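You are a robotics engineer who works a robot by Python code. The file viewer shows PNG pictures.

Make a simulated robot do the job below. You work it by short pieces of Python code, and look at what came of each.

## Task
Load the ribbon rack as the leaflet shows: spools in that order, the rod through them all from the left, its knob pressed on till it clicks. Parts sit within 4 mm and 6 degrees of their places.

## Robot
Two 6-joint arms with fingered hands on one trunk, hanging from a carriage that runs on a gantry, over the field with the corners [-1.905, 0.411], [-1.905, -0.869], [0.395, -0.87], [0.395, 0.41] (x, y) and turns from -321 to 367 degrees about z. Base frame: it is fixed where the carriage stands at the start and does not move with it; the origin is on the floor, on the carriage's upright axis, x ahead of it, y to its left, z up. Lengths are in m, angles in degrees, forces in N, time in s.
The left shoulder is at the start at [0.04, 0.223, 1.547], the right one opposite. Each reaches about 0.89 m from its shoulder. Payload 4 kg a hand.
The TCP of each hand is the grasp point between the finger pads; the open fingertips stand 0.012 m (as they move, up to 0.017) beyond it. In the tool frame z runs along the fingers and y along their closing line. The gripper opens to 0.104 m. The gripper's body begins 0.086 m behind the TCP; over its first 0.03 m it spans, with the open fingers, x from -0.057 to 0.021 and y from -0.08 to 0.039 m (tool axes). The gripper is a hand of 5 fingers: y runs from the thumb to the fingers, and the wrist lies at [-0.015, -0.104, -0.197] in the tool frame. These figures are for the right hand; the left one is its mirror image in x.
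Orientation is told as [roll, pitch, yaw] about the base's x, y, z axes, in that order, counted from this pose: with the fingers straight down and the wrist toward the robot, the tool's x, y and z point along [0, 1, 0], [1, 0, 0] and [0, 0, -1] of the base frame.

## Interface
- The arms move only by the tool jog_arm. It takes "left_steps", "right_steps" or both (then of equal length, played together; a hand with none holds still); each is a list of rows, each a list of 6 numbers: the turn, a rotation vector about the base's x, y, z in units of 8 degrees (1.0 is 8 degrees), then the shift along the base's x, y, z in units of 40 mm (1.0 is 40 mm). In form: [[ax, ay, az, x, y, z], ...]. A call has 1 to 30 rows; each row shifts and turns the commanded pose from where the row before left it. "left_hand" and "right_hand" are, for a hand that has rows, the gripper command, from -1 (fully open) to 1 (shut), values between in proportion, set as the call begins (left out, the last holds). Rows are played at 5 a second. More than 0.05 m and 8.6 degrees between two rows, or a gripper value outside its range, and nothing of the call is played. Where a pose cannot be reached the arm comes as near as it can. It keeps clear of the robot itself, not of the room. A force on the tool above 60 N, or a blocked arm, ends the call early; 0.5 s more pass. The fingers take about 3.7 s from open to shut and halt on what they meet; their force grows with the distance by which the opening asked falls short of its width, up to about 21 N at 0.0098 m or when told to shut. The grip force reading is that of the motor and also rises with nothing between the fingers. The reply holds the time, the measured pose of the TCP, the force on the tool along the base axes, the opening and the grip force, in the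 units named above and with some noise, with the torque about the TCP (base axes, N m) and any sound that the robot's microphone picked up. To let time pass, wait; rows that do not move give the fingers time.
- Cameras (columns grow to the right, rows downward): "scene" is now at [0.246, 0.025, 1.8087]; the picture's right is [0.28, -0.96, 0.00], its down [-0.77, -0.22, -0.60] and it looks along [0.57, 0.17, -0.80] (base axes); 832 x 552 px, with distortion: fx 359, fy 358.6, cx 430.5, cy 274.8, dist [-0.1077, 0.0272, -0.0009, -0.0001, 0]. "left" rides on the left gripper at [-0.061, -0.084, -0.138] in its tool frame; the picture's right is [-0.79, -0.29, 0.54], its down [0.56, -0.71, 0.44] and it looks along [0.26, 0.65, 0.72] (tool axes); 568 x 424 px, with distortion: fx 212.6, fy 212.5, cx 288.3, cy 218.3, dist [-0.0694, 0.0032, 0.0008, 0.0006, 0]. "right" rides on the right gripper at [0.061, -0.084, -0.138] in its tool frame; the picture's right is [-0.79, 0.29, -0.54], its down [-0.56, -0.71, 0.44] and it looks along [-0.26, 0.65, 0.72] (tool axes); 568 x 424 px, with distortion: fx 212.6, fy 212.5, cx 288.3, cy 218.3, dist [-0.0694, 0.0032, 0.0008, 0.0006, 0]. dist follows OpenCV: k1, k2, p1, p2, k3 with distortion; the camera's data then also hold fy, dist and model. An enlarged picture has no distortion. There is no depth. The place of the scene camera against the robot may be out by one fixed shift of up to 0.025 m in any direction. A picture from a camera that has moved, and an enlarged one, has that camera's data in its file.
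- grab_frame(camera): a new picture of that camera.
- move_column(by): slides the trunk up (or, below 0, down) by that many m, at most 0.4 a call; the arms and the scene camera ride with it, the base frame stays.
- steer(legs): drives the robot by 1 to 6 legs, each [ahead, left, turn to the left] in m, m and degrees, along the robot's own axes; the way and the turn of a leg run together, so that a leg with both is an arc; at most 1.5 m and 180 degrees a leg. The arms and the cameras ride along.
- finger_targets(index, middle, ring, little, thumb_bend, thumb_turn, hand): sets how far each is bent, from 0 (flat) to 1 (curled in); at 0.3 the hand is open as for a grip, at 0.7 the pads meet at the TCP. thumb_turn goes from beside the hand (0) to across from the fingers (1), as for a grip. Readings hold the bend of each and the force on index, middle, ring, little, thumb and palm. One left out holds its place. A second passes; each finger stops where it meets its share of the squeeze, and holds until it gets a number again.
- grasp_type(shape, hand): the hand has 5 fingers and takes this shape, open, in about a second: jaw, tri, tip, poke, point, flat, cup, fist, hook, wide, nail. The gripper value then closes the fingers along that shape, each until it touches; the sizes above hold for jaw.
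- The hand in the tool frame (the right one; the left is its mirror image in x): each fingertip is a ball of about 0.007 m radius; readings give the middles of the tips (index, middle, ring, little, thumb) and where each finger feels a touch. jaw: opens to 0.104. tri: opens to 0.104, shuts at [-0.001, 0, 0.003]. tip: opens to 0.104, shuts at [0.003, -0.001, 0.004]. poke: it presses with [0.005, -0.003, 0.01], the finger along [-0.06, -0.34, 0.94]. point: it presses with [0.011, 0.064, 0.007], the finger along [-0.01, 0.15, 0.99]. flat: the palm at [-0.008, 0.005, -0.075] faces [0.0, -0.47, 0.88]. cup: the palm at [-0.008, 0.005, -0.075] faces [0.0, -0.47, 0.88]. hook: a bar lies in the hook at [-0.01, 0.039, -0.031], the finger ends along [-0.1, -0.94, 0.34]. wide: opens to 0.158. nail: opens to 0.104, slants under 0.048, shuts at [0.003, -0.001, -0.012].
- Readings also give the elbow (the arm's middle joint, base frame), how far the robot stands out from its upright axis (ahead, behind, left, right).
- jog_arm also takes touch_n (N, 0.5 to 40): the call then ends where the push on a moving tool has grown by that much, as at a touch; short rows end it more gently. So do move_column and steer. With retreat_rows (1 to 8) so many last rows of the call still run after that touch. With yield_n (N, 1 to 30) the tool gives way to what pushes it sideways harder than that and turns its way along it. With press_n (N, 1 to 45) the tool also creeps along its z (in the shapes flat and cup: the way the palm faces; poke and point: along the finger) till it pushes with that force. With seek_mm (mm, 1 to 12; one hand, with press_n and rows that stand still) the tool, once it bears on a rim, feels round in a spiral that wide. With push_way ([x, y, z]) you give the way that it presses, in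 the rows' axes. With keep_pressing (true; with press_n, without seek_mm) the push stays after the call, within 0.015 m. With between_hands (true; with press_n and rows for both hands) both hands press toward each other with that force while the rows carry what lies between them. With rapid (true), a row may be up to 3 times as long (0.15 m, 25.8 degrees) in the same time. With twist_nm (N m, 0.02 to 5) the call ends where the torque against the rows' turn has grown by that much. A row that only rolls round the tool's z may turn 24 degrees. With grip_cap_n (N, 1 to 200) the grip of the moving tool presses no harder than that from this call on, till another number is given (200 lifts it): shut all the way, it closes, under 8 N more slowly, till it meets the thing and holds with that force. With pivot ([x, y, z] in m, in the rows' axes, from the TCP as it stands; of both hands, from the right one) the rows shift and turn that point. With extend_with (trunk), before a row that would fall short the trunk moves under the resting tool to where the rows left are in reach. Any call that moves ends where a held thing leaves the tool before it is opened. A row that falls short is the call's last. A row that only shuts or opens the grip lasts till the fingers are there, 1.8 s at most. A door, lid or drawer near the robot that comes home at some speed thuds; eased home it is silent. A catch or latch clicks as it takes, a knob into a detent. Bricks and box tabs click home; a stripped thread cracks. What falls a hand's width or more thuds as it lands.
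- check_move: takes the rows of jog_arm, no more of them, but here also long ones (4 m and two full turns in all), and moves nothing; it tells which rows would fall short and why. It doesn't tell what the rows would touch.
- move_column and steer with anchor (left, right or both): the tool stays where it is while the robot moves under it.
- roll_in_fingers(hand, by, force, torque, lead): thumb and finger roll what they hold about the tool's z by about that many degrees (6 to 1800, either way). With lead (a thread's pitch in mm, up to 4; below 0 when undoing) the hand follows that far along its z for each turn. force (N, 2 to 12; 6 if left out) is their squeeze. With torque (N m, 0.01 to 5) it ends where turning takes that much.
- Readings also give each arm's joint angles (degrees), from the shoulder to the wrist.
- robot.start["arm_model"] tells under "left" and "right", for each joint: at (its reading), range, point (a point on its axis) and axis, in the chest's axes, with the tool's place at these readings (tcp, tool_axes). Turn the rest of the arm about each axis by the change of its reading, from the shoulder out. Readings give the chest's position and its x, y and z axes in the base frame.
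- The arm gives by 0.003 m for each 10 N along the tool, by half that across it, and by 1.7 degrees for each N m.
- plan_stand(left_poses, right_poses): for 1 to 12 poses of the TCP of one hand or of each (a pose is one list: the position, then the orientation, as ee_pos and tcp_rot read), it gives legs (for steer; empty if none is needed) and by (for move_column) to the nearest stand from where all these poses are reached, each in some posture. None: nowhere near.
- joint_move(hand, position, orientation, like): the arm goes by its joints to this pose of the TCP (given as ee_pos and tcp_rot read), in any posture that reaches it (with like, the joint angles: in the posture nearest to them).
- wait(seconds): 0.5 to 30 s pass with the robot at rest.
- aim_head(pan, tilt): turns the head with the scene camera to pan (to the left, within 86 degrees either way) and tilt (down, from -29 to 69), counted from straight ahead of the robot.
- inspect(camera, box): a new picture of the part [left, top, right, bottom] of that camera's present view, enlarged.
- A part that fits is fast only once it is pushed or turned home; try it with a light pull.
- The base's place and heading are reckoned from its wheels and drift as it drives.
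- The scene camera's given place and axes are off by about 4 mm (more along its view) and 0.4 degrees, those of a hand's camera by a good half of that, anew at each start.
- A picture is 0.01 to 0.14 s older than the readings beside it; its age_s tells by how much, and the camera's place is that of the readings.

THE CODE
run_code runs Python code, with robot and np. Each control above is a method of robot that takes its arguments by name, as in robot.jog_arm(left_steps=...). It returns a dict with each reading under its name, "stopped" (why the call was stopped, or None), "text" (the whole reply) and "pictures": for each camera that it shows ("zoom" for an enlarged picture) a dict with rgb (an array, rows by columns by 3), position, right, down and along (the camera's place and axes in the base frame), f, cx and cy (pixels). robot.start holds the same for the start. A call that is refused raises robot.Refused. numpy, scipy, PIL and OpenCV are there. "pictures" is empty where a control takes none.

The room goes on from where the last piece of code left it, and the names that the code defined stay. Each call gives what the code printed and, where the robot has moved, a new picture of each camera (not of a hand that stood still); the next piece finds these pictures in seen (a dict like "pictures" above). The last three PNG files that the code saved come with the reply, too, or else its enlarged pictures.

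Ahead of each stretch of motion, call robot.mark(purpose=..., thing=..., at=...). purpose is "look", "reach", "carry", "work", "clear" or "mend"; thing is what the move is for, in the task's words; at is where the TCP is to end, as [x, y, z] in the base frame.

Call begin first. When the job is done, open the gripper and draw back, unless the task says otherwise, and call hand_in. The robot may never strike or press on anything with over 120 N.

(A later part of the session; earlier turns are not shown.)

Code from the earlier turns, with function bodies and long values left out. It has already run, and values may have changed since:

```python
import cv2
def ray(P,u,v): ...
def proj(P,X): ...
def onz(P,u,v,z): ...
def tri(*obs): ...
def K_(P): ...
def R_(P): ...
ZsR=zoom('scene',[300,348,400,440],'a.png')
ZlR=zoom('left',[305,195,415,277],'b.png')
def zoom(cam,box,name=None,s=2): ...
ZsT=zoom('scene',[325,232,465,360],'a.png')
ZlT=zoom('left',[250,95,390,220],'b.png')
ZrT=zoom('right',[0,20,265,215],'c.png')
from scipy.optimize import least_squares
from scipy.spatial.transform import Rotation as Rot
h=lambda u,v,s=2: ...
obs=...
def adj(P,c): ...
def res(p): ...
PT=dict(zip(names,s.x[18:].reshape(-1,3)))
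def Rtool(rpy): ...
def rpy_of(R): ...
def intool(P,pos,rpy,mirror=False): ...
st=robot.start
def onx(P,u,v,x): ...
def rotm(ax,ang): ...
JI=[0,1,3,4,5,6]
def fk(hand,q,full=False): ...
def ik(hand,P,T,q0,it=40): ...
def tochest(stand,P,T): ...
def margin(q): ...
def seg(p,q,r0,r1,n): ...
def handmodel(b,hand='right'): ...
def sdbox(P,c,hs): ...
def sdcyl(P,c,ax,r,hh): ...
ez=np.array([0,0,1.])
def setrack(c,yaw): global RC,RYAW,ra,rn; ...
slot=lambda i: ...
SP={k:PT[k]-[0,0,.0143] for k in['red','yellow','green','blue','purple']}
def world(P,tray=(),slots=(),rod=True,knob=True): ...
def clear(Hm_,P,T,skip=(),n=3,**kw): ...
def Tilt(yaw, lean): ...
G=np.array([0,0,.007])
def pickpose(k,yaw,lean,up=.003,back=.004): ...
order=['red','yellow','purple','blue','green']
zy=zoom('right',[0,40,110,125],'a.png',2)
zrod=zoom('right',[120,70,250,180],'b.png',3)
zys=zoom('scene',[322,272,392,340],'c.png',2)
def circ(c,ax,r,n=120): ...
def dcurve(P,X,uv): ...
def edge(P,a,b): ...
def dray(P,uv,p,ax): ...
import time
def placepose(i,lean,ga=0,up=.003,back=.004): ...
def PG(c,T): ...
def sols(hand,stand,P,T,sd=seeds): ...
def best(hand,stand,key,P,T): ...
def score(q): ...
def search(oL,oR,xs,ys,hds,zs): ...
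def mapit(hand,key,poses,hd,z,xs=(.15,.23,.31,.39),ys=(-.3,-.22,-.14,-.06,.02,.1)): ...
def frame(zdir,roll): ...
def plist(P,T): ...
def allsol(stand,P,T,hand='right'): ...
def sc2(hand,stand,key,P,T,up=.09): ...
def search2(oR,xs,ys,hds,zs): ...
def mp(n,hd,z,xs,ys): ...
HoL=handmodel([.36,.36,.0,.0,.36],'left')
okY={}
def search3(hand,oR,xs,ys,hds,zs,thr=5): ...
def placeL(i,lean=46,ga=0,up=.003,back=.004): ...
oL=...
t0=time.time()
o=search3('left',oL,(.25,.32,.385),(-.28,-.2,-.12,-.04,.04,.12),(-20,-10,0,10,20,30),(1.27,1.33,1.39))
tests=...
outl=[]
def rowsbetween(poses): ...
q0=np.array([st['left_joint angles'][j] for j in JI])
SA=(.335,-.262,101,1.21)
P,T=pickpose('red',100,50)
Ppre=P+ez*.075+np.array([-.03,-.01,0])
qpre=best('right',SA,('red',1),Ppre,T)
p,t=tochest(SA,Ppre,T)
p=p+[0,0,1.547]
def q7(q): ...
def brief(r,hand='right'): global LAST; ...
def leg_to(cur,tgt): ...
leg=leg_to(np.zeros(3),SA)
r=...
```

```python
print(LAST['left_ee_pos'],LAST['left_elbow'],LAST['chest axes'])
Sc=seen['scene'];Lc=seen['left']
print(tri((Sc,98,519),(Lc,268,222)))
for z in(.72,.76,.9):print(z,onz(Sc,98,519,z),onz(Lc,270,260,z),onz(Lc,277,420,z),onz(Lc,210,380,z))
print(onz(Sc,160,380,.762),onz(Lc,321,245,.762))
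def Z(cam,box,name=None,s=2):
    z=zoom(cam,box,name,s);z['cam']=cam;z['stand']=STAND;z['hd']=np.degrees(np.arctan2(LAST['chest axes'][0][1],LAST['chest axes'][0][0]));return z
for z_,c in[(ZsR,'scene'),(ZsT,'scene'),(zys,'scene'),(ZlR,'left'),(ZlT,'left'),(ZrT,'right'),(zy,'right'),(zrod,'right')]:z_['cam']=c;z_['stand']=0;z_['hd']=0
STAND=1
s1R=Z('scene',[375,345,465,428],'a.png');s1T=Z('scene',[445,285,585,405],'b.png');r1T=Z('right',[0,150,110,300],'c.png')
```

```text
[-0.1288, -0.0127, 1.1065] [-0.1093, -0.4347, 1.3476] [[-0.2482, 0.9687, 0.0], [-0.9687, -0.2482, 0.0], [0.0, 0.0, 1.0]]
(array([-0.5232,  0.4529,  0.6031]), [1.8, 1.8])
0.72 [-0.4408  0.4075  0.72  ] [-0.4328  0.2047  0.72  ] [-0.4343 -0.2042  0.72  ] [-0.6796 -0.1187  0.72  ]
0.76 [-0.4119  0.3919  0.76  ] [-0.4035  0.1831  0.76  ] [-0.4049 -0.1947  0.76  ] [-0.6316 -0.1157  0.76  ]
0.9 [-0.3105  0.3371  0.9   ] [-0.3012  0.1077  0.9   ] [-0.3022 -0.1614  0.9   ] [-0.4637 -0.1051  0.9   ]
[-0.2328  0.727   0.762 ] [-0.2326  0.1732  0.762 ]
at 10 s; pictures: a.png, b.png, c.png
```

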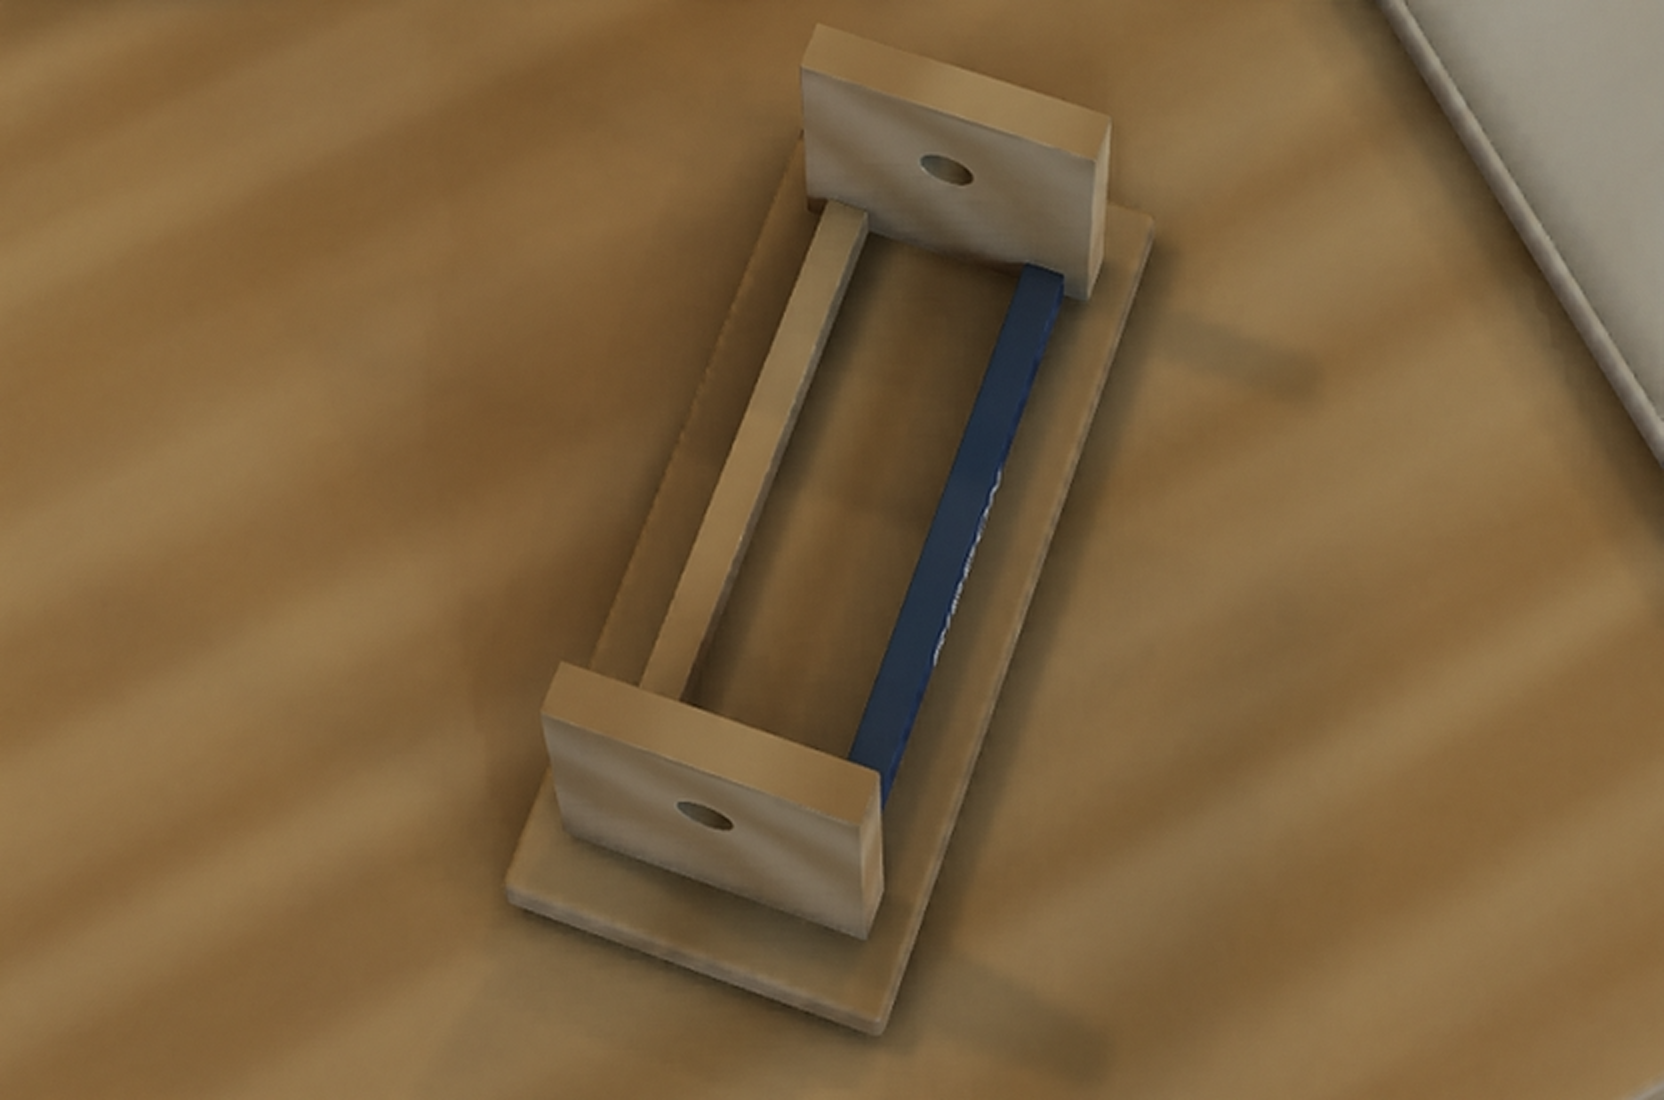

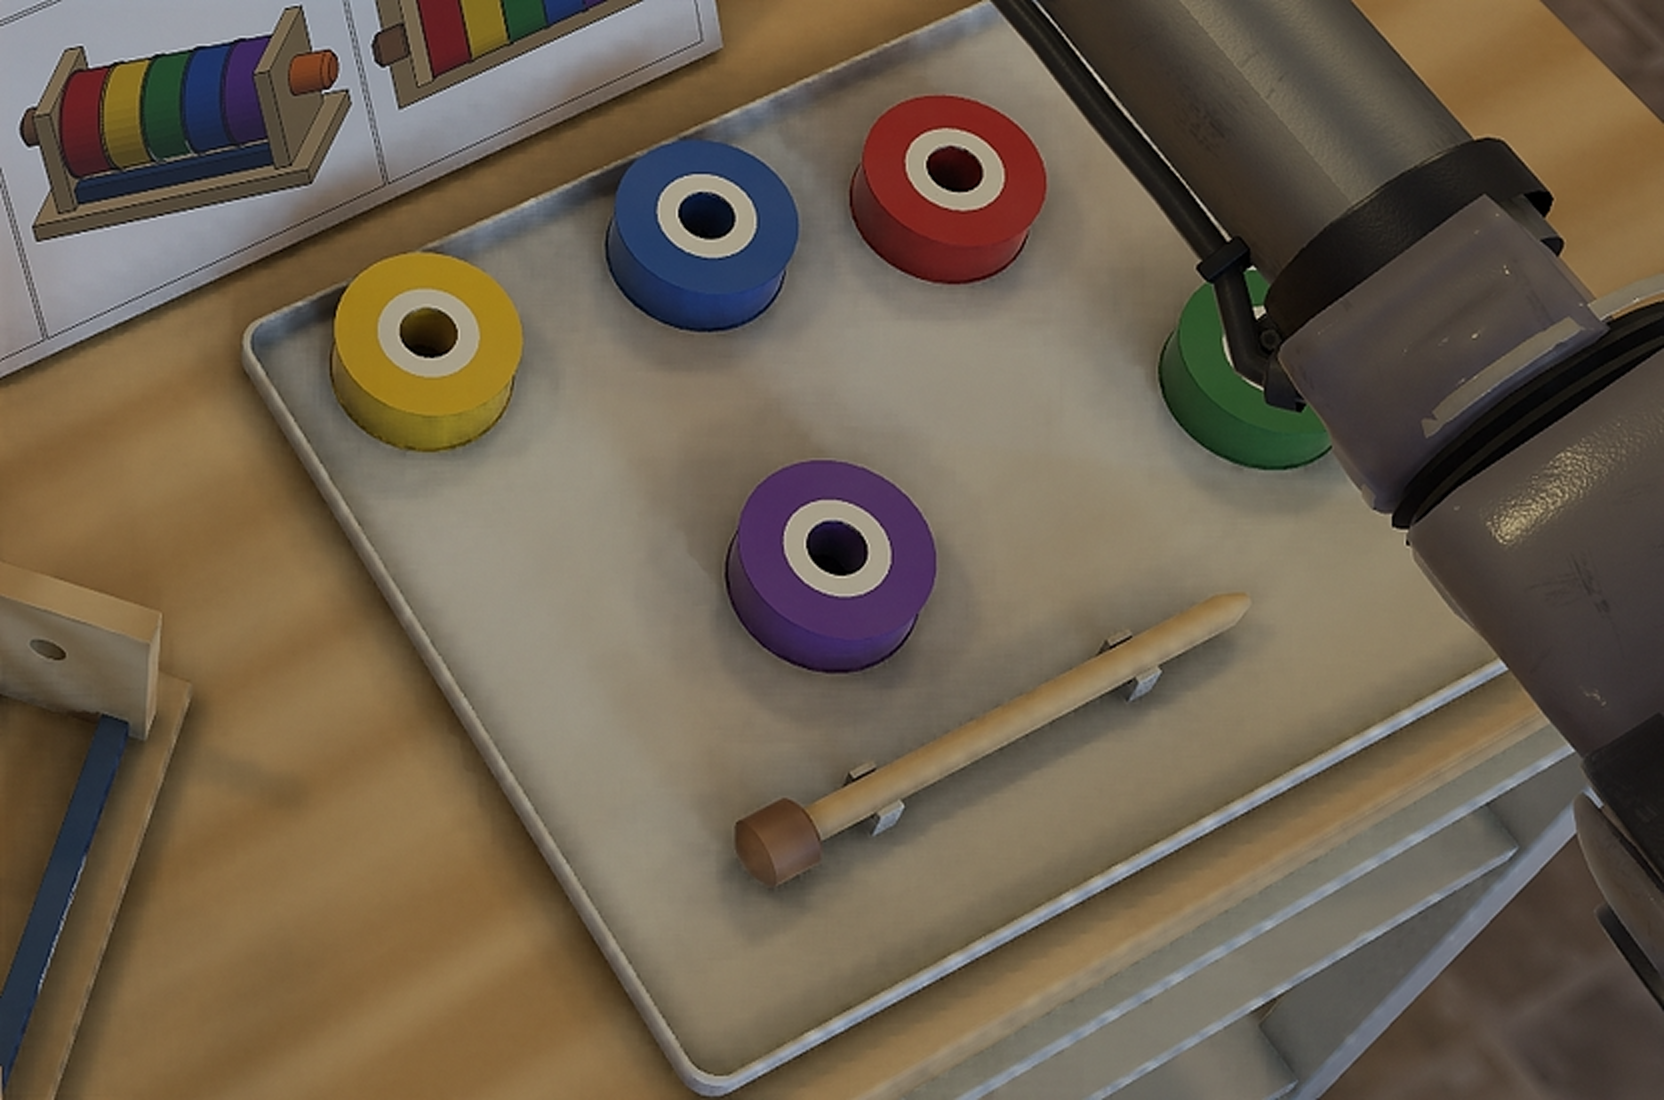

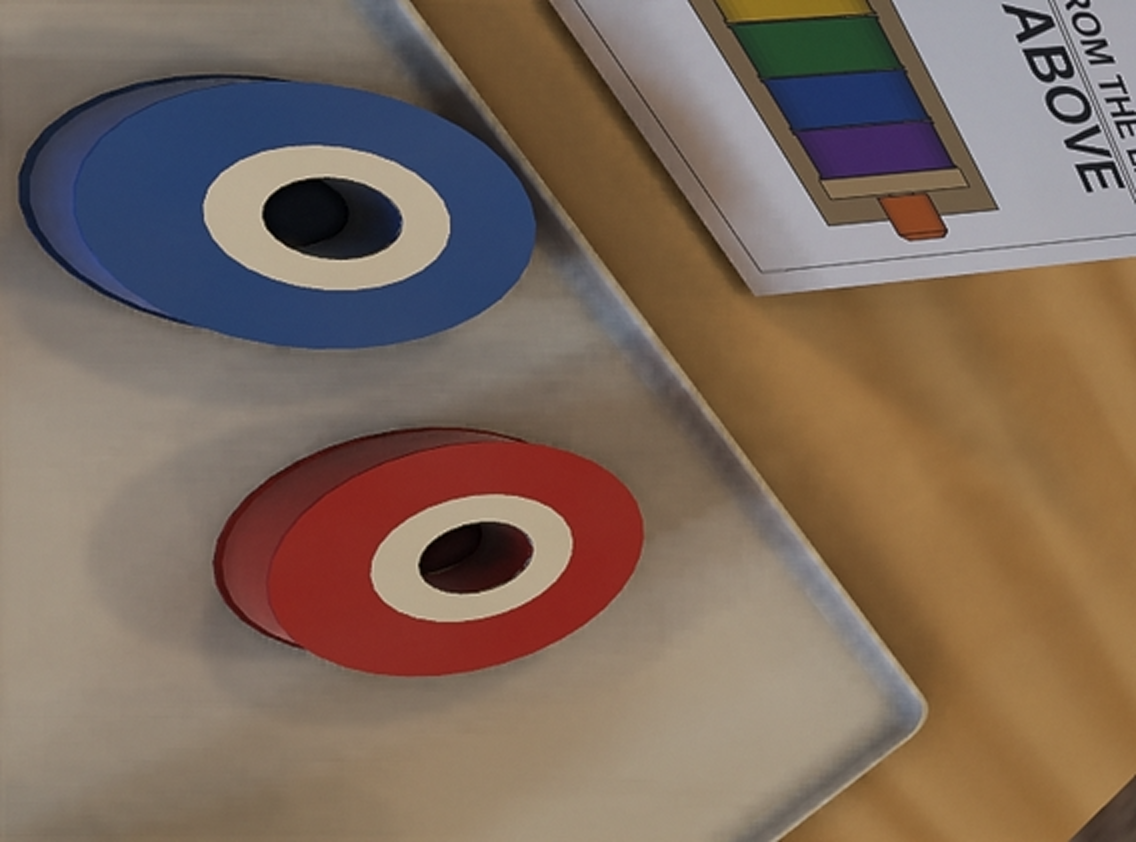

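```python
for z in(1.2,1.22,1.24,1.26):
    stand=(.3456,-.2547,104.4,z)
    print(z,[(n,[None if q is None else round(score(q)) for q in [best('right',stand,(n,i),P+d*i,T) for i in(0,1)]]) for n,((P,T),d) in tests.items()])
print(clear(handmodel([.3]*5),np.array(LAST['right_ee_pos'])-ez*.325,Rtool(LAST['right_tcp_rot']),tray=order))
r=robot.move_column(by=-0.325);brief(r)
```

```text
1.2 [('pg', [14, 14]), ('pp', [25, 25]), ('red', [27, 37]), ('py', [25, 21]), ('green', [19, 12]), ('yellow', [30, 36]), ('purple', [21, None]), ('blue', [30, 39]), ('rod', [None, None])]
1.22 [('pg', [15, 15]), ('pp', [25, 25]), ('red', [23, 34]), ('py', [26, 22]), ('green', [20, 16]), ('yellow', [28, 35]), ('purple', [24, None]), ('blue', [27, 37]), ('rod', [None, None])]
1.24 [('pg', [15, 15]), ('pp', [25, 25]), ('red', [18, 31]), ('py', [27, 23]), ('green', [20, 18]), ('yellow', [26, 33]), ('purple', [22, 15]), ('blue', [23, 34]), ('rod', [33, None])]
1.26 [('pg', [15, 15]), ('pp', [24, 25]), ('red', [9, 27]), ('py', [28, 24]), ('green', [20, 19]), ('yellow', [24, 31]), ('purple', [20, 25]), ('blue', [19, 30]), ('rod', [36, None])]
[(61.6, 'leaflet', 'i2'), (67.5, 'blue', 'i2'), (75.0, 'red', 't2')]
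stopped: None t 14.9
   ee_pos [0.9009, 0.4654, 0.8766]
   tcp_rot [-50.1, -0.1, 103.5]
   force [0.0, 0.5, 0.0]
   moment [-0.02, 0.02, -0.01]
   grip_width 0.1039
   bend [0.3, 0.3, 0.3, 0.3, 0.3, 0.98]
   finger forces [0.1, 0.0, 0.0, 0.0, 0.0, 0.0]
   joint angles [23.5, 37.3, 0.0, 65.1, -5.6, -45.4, -15.8]
   base [0.344, -0.2546, 104.3] [0.3461, -0.2561, 1.2221]
at 15 s; pictures: scene, right, left
```

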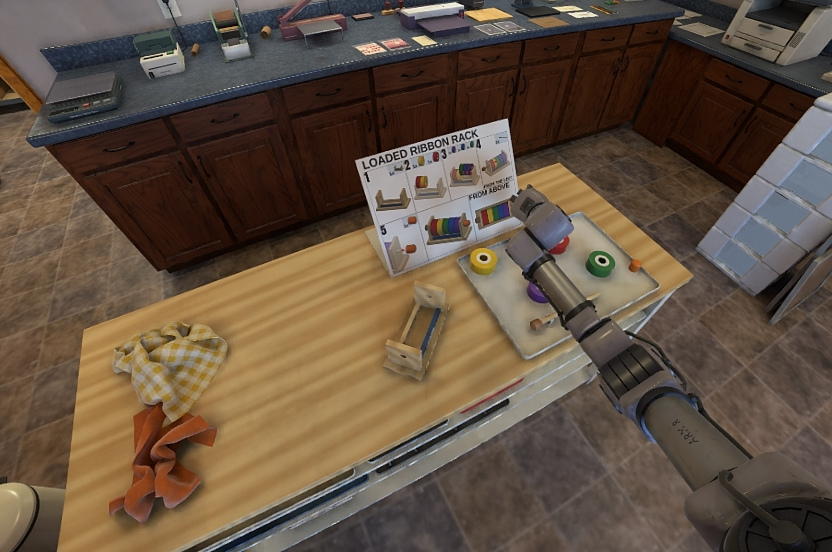

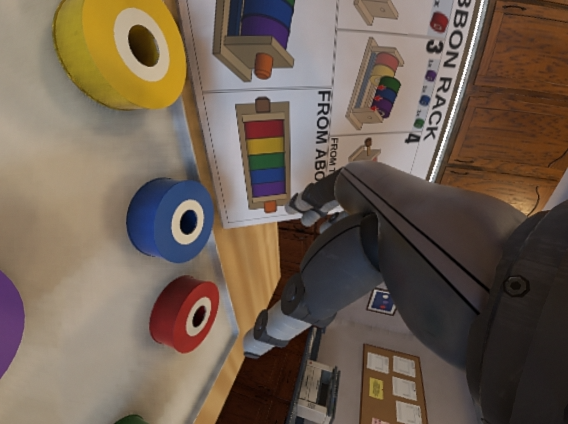

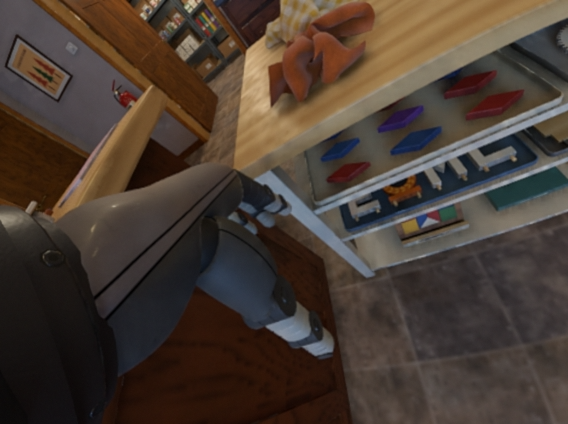

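```python
s2R=Z('scene',[365,275,465,387],'a.png');s2T=Z('scene',[460,225,650,340],'b.png');r2T=Z('right',[100,170,260,360],'c.png');r2Y=Z('right',[50,0,200,115]);r2r=Z('right',[135,268,235,360]);r2b=Z('right',[120,170,225,270])
```

```text
at 15 s; pictures: a.png, b.png, c.png
```

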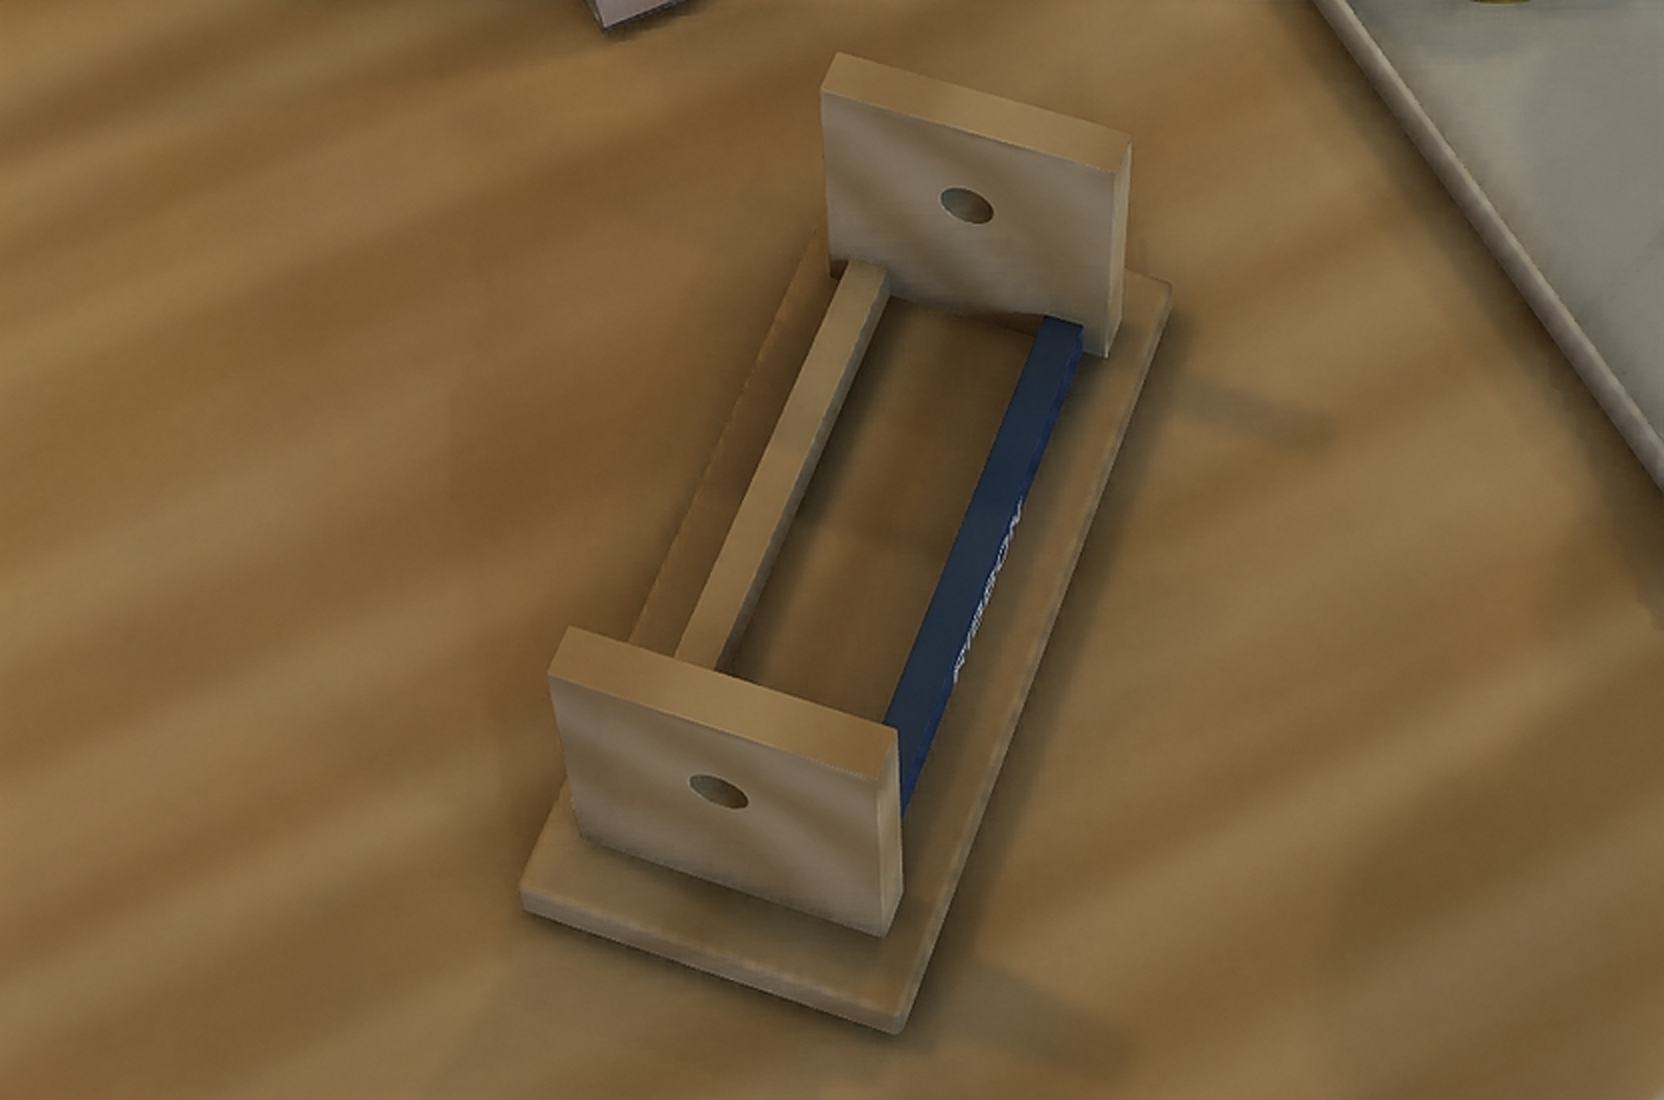

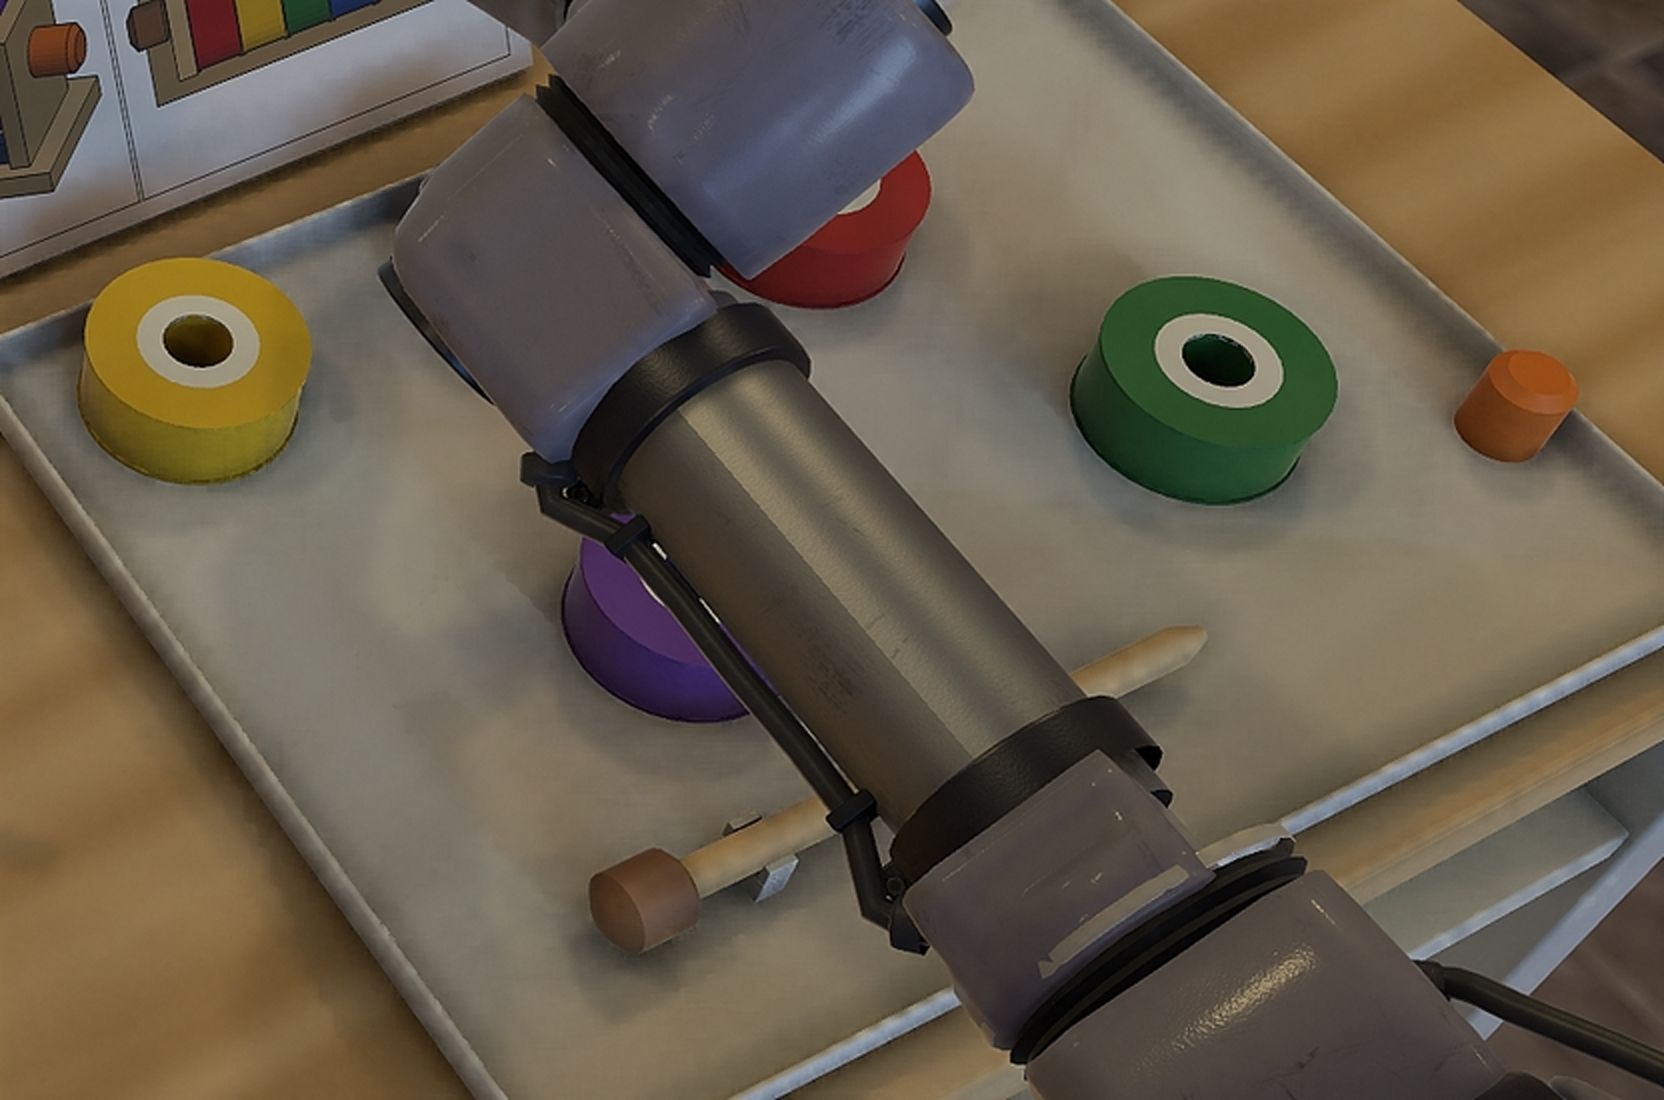

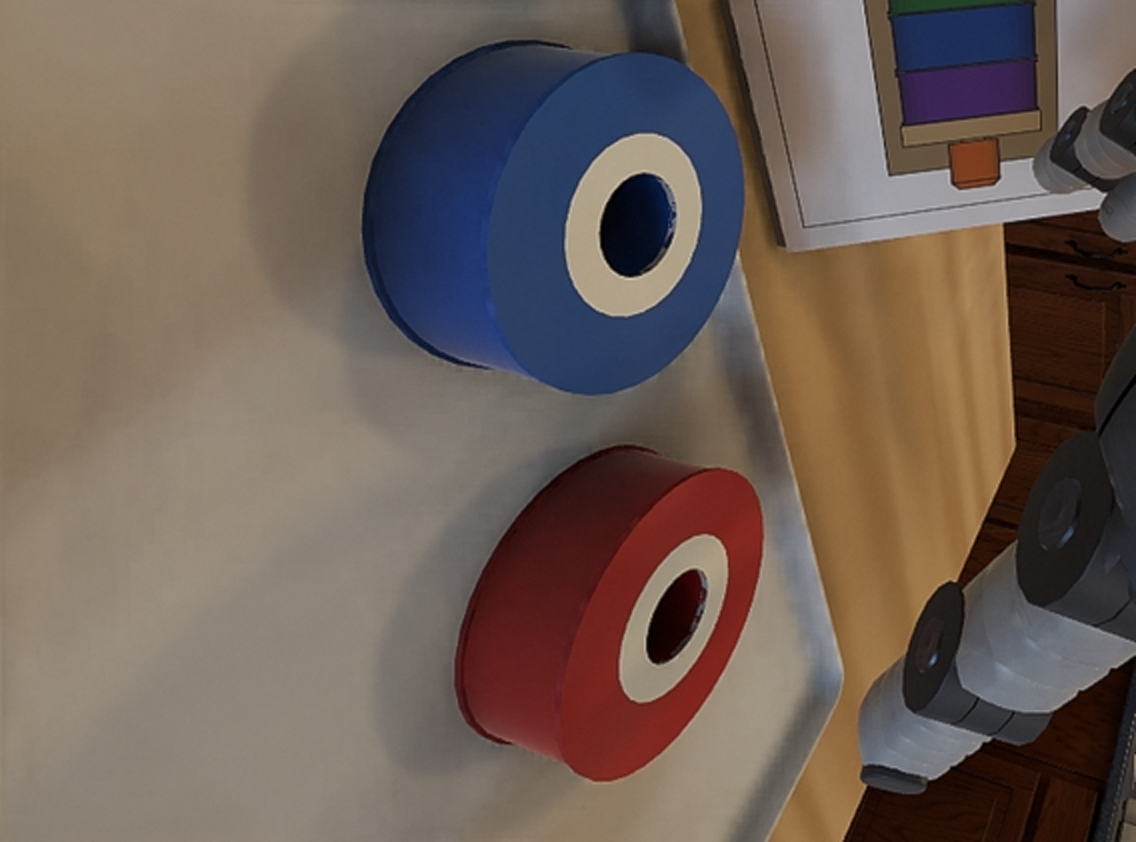

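```python
from scipy.ndimage import map_coordinates, gaussian_filter
def ringpts(P,uv,n=16):
    im=P['rgb'].astype(float);w=im.min(2)/(im.max(2)+8);m=((w>.55)&(im.min(2)>45)).astype(np.uint8)
    m=cv2.morphologyEx(m,cv2.MORPH_OPEN,np.ones((2,2),np.uint8))
    cs,hi=cv2.findContours(m,cv2.RETR_CCOMP,cv2.CHAIN_APPROX_NONE);bestc=None
    for c,hh in zip(cs,hi[0]):
        if hh[3]>=0 or len(c)<50:continue
        e=cv2.fitEllipse(c);a=np.pi*e[1][0]*e[1][1]/4
        if abs(cv2.contourArea(c)/a-1)>.04:continue
        d=np.linalg.norm(np.array(e[0])-uv)
        if d<max(e[1])*.7 and(bestc is None or d<bestc[0]):bestc=(d,e)
    if bestc is None:return None
    e=bestc[1];g=gaussian_filter(im.min(2),.7);t=np.linspace(0,2*np.pi,90,endpoint=False);R2=rotm(ez,e[2])[:2,:2]
    pts=np.c_[np.cos(t)*e[1][0]/2,np.sin(t)*e[1][1]/2]@R2.T+e[0];nr=np.c_[np.cos(t)/e[1][0],np.sin(t)/e[1][1]]@R2.T;nr/=np.linalg.norm(nr,axis=1)[:,None]
    ss=np.arange(-3,3.01,.1);o=[]
    for p,nn in zip(pts,nr):
        v=map_coordinates(g,[(p[1]+ss*nn[1]),(p[0]+ss*nn[0])],order=1);d=np.maximum(-np.gradient(v),0)**2;o.append(p+nn*(d@ss)/(d.sum()+1e-9))
    e=cv2.fitEllipse(np.float32(o));t=np.linspace(0,2*np.pi,n,endpoint=False);R2=rotm(ez,e[2])[:2,:2]
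    return np.c_[np.cos(t)*e[1][0]/2,np.sin(t)*e[1][1]/2]@R2.T+e[0]
RING=[]
for P,ks in[(ZsT,order),(ZlT,['red','blue','purple','green']),(ZrT,order),(zy,['yellow','blue']),(s1T,['red','blue','purple','yellow']),(r1T,['red','blue']),(s2T,['yellow','green']),(r2r,['red']),(r2b,['blue']),(r2Y,['yellow'])]:
    for k in ks:
        q=ringpts(P,proj(P,PT[k])[0])
        if q is None:print('miss',P['cam'],P['stand'],k)
        else:RING.append((P,k,q))
PTS=[(P,n,h(u,v)) for n in obs if n not in order and n not in('B1','B2') for P,c,u,v in obs[n]]
def addpts(P,d,s=2):
    for n,uv in d.items():PTS.append((P,n,h(*uv,s)))
addpts(s1R,dict(hN=(705,815.5),hF=(946.5,169.5),N1=(862,827),N2=(542,712),N3=(880,772),N4=(561,660),F1=(1096,162),F2=(801,66),F3=(1111,118),F4=(818,23),blue1=(1064,275),blue2=(1026,263),rail1=(866,211),rail2=(829,199),NB1=(866,940)))
addpts(s2R,dict(hN=(718.5,791.5),hF=(967,205.5),N1=(878,782),N2=(549,673),N3=(897,731),N4=(570,625),F1=(1116,174),F2=(821,89),F3=(1131,136),F4=(837,52),blue1=(1083,324),blue2=(1044,314),rail1=(886,268),rail2=(850,258),NB1=(884,938),NB2=(580,838)))
addpts(s1T,dict(tip=(1248,600),head=(757,855)));addpts(s2T,dict(tip=(1205,635),head=(615,912),knobtop=(1539,373)))
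PAR={}
def par(n,v,sig):PAR[n]=[np.atleast_1d(np.array(v,float)),np.atleast_1d(np.array(v,float)),np.atleast_1d(np.array(sig,float))*np.ones(np.size(v))]
par('sshift',[0,0,0],.012);par('scene',[0]*6,[.002,.002,.004]+[np.radians(.25)]*3)
for c in('left','right'):par(c,[0]*6,[.0013,.0013,.002]+[np.radians(.15)]*3)
par('st0',[0,0,0],[.02,.02,.03])
for k in order:par(k,PT[k][:2],1)
par('ztop',.795,1);par('rring',.019,1)
par('rack',[*RC,RYAW],[1,1,1,100]);par('dim',[.0725,.012,.036,.028,-.049,.02,.03,-.0355],1)
for k in('tip','head','knobtop'):par(k,PT[k],1)
def rackpt(n,V,key='rack'):
    L,t,w,ht,b,ri,ro,rt=V['dim']
    q=dict(hN=(-L-t,0,0),hF=(L,0,0),hNi=(-L,0,0),hFo=(L+t,0,0),N1=(-L-t,-w,ht),N2=(-L-t,w,ht),N3=(-L,-w,ht),N4=(-L,w,ht),F1=(L,-w,ht),F2=(L,w,ht),F3=(L+t,-w,ht),F4=(L+t,w,ht),blue1=(L,-ro,rt),blue2=(L,-ri,rt),rail1=(L,ri,rt),rail2=(L,ro,rt),
      nblue1=(-L,-ro,rt),nblue2=(-L,-ri,rt),nrail1=(-L,ri,rt),nrail2=(-L,ro,rt),NB1=(-L-t,-w,b),NB2=(-L-t,w,b),NB3=(-L,-w,b),FB1=(L,-w,b),FB3=(L+t,-w,b),FB4=(L+t,w,b))[n]
    return V[key][:3]+rotm(ez,V[key][3])@np.array(q)
def pkey(P):return 'pose'+P['cam']+str(np.round(P['position'],2))
def cam(P,V=None):
    V=V or {k:v[0] for k,v in PAR.items()}
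    Q=dict(P);M=np.c_[P['right'],P['down'],P['along']];c=V[P['cam']];pos=np.array(P['position'])+M@c[:3];M=M@Rot.from_rotvec(c[3:]).as_matrix()
    if P['cam']=='scene':pos=pos+rotm(ez,P['hd'])@V['sshift']
    if 'pk' not in P:P['pk']=pkey(P)
    if P['pk'] in V:e=V[P['pk']];pos=pos+e[:3];M=Rot.from_rotvec(e[3:]).as_matrix()@M
    if 'st%d'%P['stand'] in V:e=V['st%d'%P['stand']];Rz=rotm(ez,np.degrees(e[2]));pos=Rz@pos+[e[0],e[1],0];M=Rz@M
    Q['position']=pos;Q['right'],Q['down'],Q['along']=M.T;return Q
def rays(Q,uv):
    uv=np.array(uv);d=np.outer((uv[:,0]-Q['cx'])/Q['f'],Q['right'])+np.outer((uv[:,1]-Q['cy'])/Q['f'],Q['down'])+Q['along'];return d
def circres(Q,uv,c,ax,r):
    d=rays(Q,uv);o=Q['position'];X=o+d*(((c-o)@ax)/(d@ax))[:,None];v=X-c;v/=np.linalg.norm(v,axis=1)[:,None];Y=c+r*v
    p=proj(Q,Y);tg=proj(Q,Y+1e-5*np.cross(ax,v))-p;tg/=np.linalg.norm(tg,axis=1)[:,None];e=p-uv
    return e[:,0]*tg[:,1]-e[:,1]*tg[:,0]
def BA(show=()):
    for P,_,_ in RING+PTS:
        if pkey(P) not in PAR:par(pkey(P),[0]*6,[.0006]*3+[np.radians(.07)]*3)
    ks=list(PAR);ix=np.cumsum([0]+[len(PAR[k][0]) for k in ks]);x0=np.concatenate([PAR[k][1] for k in ks]);sg=np.concatenate([PAR[k][2] for k in ks])
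    def f(x):
        V={k:x[a:b] for k,a,b in zip(ks,ix[:-1],ix[1:])};cache={};o=[(x-x0)/sg]
        def C(P):
            if id(P) not in cache:cache[id(P)]=cam(P,V)
            return cache[id(P)]
        for P,k,q in RING:o.append(circres(C(P),q,np.r_[V[k],V['ztop']],ez,V['rring'][0])/.7)
        for P,n,uv in PTS:o.append((proj(C(P),V[n] if n in V else rackpt(n,V))[0]-uv)/(1.5 if n in V else .6))
        return np.concatenate(o)
    s=least_squares(f,np.concatenate([PAR[k][0] for k in ks]),x_scale='jac',loss='soft_l1',f_scale=2,max_nfev=15)
    sd=np.sqrt(np.diag(np.linalg.inv(s.jac.T@s.jac)))
    for k,a,b in zip(ks,ix[:-1],ix[1:]):
        PAR[k][0]=s.x[a:b]
        if not k.startswith('pose') and(not show or k in show):print(k,s.x[a:b],'+-',sd[a:b])
    print('cost',s.cost,len(s.fun))
t0=time.time();BA();print(time.time()-t0)
```

```text
sshift [-0.     -0.005   0.0098] +- [0.0021 0.0018 0.0041]
scene [-0.0078 -0.0021  0.0063  0.0072 -0.0002 -0.0046] +- [0.0024 0.0022 0.0039 0.0015 0.0015 0.0016]
left [ 0.0003 -0.0009 -0.0014 -0.005   0.002  -0.0014] +- [0.0011 0.0012 0.0015 0.0018 0.0016 0.0017]
right [ 0.0002 -0.0001 -0.0007  0.0011  0.0012  0.0001] +- [0.001  0.001  0.0014 0.0015 0.0013 0.0013]
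st0 [ 0.0001 -0.0012 -0.0005] +- [0.0019 0.0021 0.0013]
red [0.9738 0.436 ] +- [0.0012 0.0016]
yellow [0.7539 0.4672] +- [0.0011 0.0015]
purple [0.837  0.3249] +- [0.0011 0.0015]
blue [0.8761 0.4624] +- [0.0011 0.0015]
green [1.0301 0.3161] +- [0.0013 0.0015]
ztop [0.7928] +- [0.0014]
rring [0.0191] +- [0.]
rack [ 0.5103  0.3566  0.8221 43.6013] +- [0.0013 0.0016 0.0014 0.1037]
dim [ 0.0727  0.0116  0.0358  0.0292 -0.0482  0.0202  0.0299 -0.0366] +- [0.0002 0.0001 0.0001 0.0003 0.0004 0.0001 0.0001 0.0003]
tip [0.9628 0.2453 0.7781] +- [0.0023 0.0017 0.0027]
head [0.7507 0.2485 0.7805] +- [0.0017 0.0016 0.0025]
knobtop [1.1159 0.2673 0.7908] +- [0.0032 0.0019 0.0029]
cost 67.83556845167473 681
4.307369709014893
at 15 s; pictures: none, as the robot has not moved
```

```python
from scipy.spatial.transform import Slerp
def sync():
    global SP
    V={k:v[0] for k,v in PAR.items()}
    SP={k:np.r_[V[k],V['ztop']-.014] for k in order};setrack(V['rack'][:3],V['rack'][3])
sync()
DZ=-.0083
slot=lambda i:RC+ra*(i-2)*0.029+ez*DZ
def pose(hand='right',r=None):
    r=r or LAST;return np.array(r[hand+'_ee_pos']),Rtool(r[hand+'_tcp_rot'])
def curstand():
    c=LAST['chest position'];a=LAST['chest axes'][0];return(c[0],c[1],np.degrees(np.arctan2(a[1],a[0])),c[2])
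def curq(hand='right'):return np.array([LAST[hand+'_joint angles'][j] for j in JI])
def mkpath(wps,v=.035,w=7.5,smooth=.8,ramp=1.5):
    """waypoints -> evenly timed poses with rounded corners and eased ends"""
    Ps=np.array([p for p,t in wps]);Rs=Rot.from_matrix(np.array([t for p,t in wps]))
    vv=np.ones(len(wps)-1)*v
    d=np.maximum(np.linalg.norm(np.diff(Ps,axis=0),axis=1)/vv,np.degrees((Rs[1:]*Rs[:-1].inv()).magnitude())/w)+1e-6
    s=np.r_[0,np.cumsum(d)];L=s[-1];N=400;u=np.linspace(0,L,N)
    X=np.array([np.interp(u,s,Ps[:,i]) for i in range(3)]).T;Q=Slerp(s,Rs)(u).as_quat()
    for i in range(1,N):
        if Q[i]@Q[i-1]<0:Q[i]*=-1
    Y=np.c_[X,Q];k=int(min(N-2,smooth/L*N))
    if k>0 and len(wps)>2:
        Yp=np.vstack([2*Y[0]-Y[k:0:-1],Y,2*Y[-1]-Y[-2:-k-2:-1]]);ker=np.hanning(2*k+3)[1:-1];ker/=ker.sum()
        Y=np.array([np.convolve(Yp[:,i],ker,'valid') for i in range(7)]).T
    n=int(np.ceil(L+ramp));tt=np.linspace(0,n,50*n+1);sp=np.minimum(1,np.minimum(tt,n-tt)/max(ramp,1e-3));c=np.r_[0,np.cumsum((sp[1:]+sp[:-1])/2)];c=c[::50]/c[-1]*L
    Yo=np.array([np.interp(c,u,Y[:,i]) for i in range(7)]).T
    return[(y[:3],Rot.from_quat(y[3:]).as_matrix()) for y in Yo]
def armspheres(hand,q,stand):
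    p,t,pts,axs=fk(hand,q,True);W=pts[4];F=pts[3]+axs[3]*((W-pts[3])@axs[3])
    o=np.vstack([seg(W+(W-F)*.15,F,.046,.048,4),seg(F,pts[3],.04,.045,6),seg(pts[3],pts[2],.055,.06,3)])
    o[:,:3]=o[:,:3]@rotm(ez,stand[2]).T+[stand[0],stand[1],stand[3]];return o
def vet(path,Hm_,hand='right',held=None,q=None,stand=None,verbose=False,**kw):
    q=curq(hand) if q is None else q;stand=stand or curstand();worst=[];qs=[];wa=[];wh=[]
    for i,(P,T) in enumerate(path):
        q,e=ik(hand,*tochest(stand,P,T),q);qs.append(np.r_[q,e*1000])
        worst.append(clear(Hm_,P,T,n=1,**kw)[0]+(i,))
        o=armspheres(hand,q,stand);wa.append(clear((o,np.array(['arm']*len(o))),np.zeros(3),np.eye(3),n=1,**kw)[0]+(i,))
        if held is not None:wh.append(clear((held,np.array(['held']*len(held))),P,T,n=1,**kw)[0][:2])
    qs=np.array(qs)
    print('rows',len(path)-1,'hand',sorted(worst)[:3],'arm',min(wa))
    print(' q end',np.round(qs[-1,:6]),'min margin',round(min(margin(x[:6]) for x in qs)),'max q6',round(qs[:,4].max()),'max dq',round(np.abs(np.diff(qs[:,:6],axis=0)).max()),'ik err',round(qs[:,6].max(),1))
    if held is not None:print(' held',wh)
    if verbose:print(np.round(qs))
def play(path,hand='right',**kw):
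    rows=rowsbetween(path);assert len(rows)<=30,len(rows)
    r=robot.jog_arm(**{hand+'_steps':rows},**kw);brief(r,hand);return r
def chk(path,hand='right'):print(robot.check_move(**{hand+'_steps':rowsbetween(path)})['text'].split('\n')[0])
def L3(P):return[float(v) for v in P]
P,T=pickpose('red',100,47,up=.0025,back=.003)
path=mkpath([pose(),(P+ez*.04,T),(P,T)],v=np.array([.025,.012]))
vet(path,handmodel([.355]*5),tray=order);chk(path)
robot.mark(purpose='reach',thing='red spool',at=L3(P))
r=play(path,right_hand=-0.73)
print(r['right_fingertips'],P)
r3=Z('right',[170,170,350,370],'a.png')
```

```text
rows 9 hand [(1.1, 'trayfloor', 'i2', 9), (4.7, 'trayfloor', 'i2', 8), (9.9, 'red', 'i2', 7)] arm (50.4, 'purple', 'arm', 9)
 q end [ 24.  38.  44.  -6. -28. -11.] min margin 42 max q6 -28 max dq 3 ik err 0.1
every row is in reach
stopped: None t 17.3
   ee_pos [0.9663, 0.4374, 0.7925]
   tcp_rot [-47.6, 1.0, 100.0]
   force [-1.0, 2.0, 12.7]
   moment [-0.79, -0.27, -0.02]
   grip_width 0.0928
   bend [0.36, 0.35, 0.35, 0.37, 0.32, 1.0]
   finger forces [0.0, 0.0, 0.0, 0.0, 13.7, 0.0]
   joint angles [24.7, 38.0, 0.0, 44.7, -5.7, -29.5, -12.3]
   base [0.344, -0.2546, 104.3] [0.3468, -0.2535, 1.2217]
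   > right_touch: [-, -, -, -, [-0.0039, -0.0598, 0.0072]]
   > right joints allow a turn about the tool's z of: [0.0, -40.0]
[[0.0106, 0.0504, 0.0041], [-0.0108, 0.0522, 0.0042], [-0.0301, 0.0514, 0.0001], [-0.053, 0.0471, -0.0152], [-0.0075, -0.0566, 0.002]] [0.9658 0.4346 0.786 ]
at 17 s; pictures: scene, right, a.png
```

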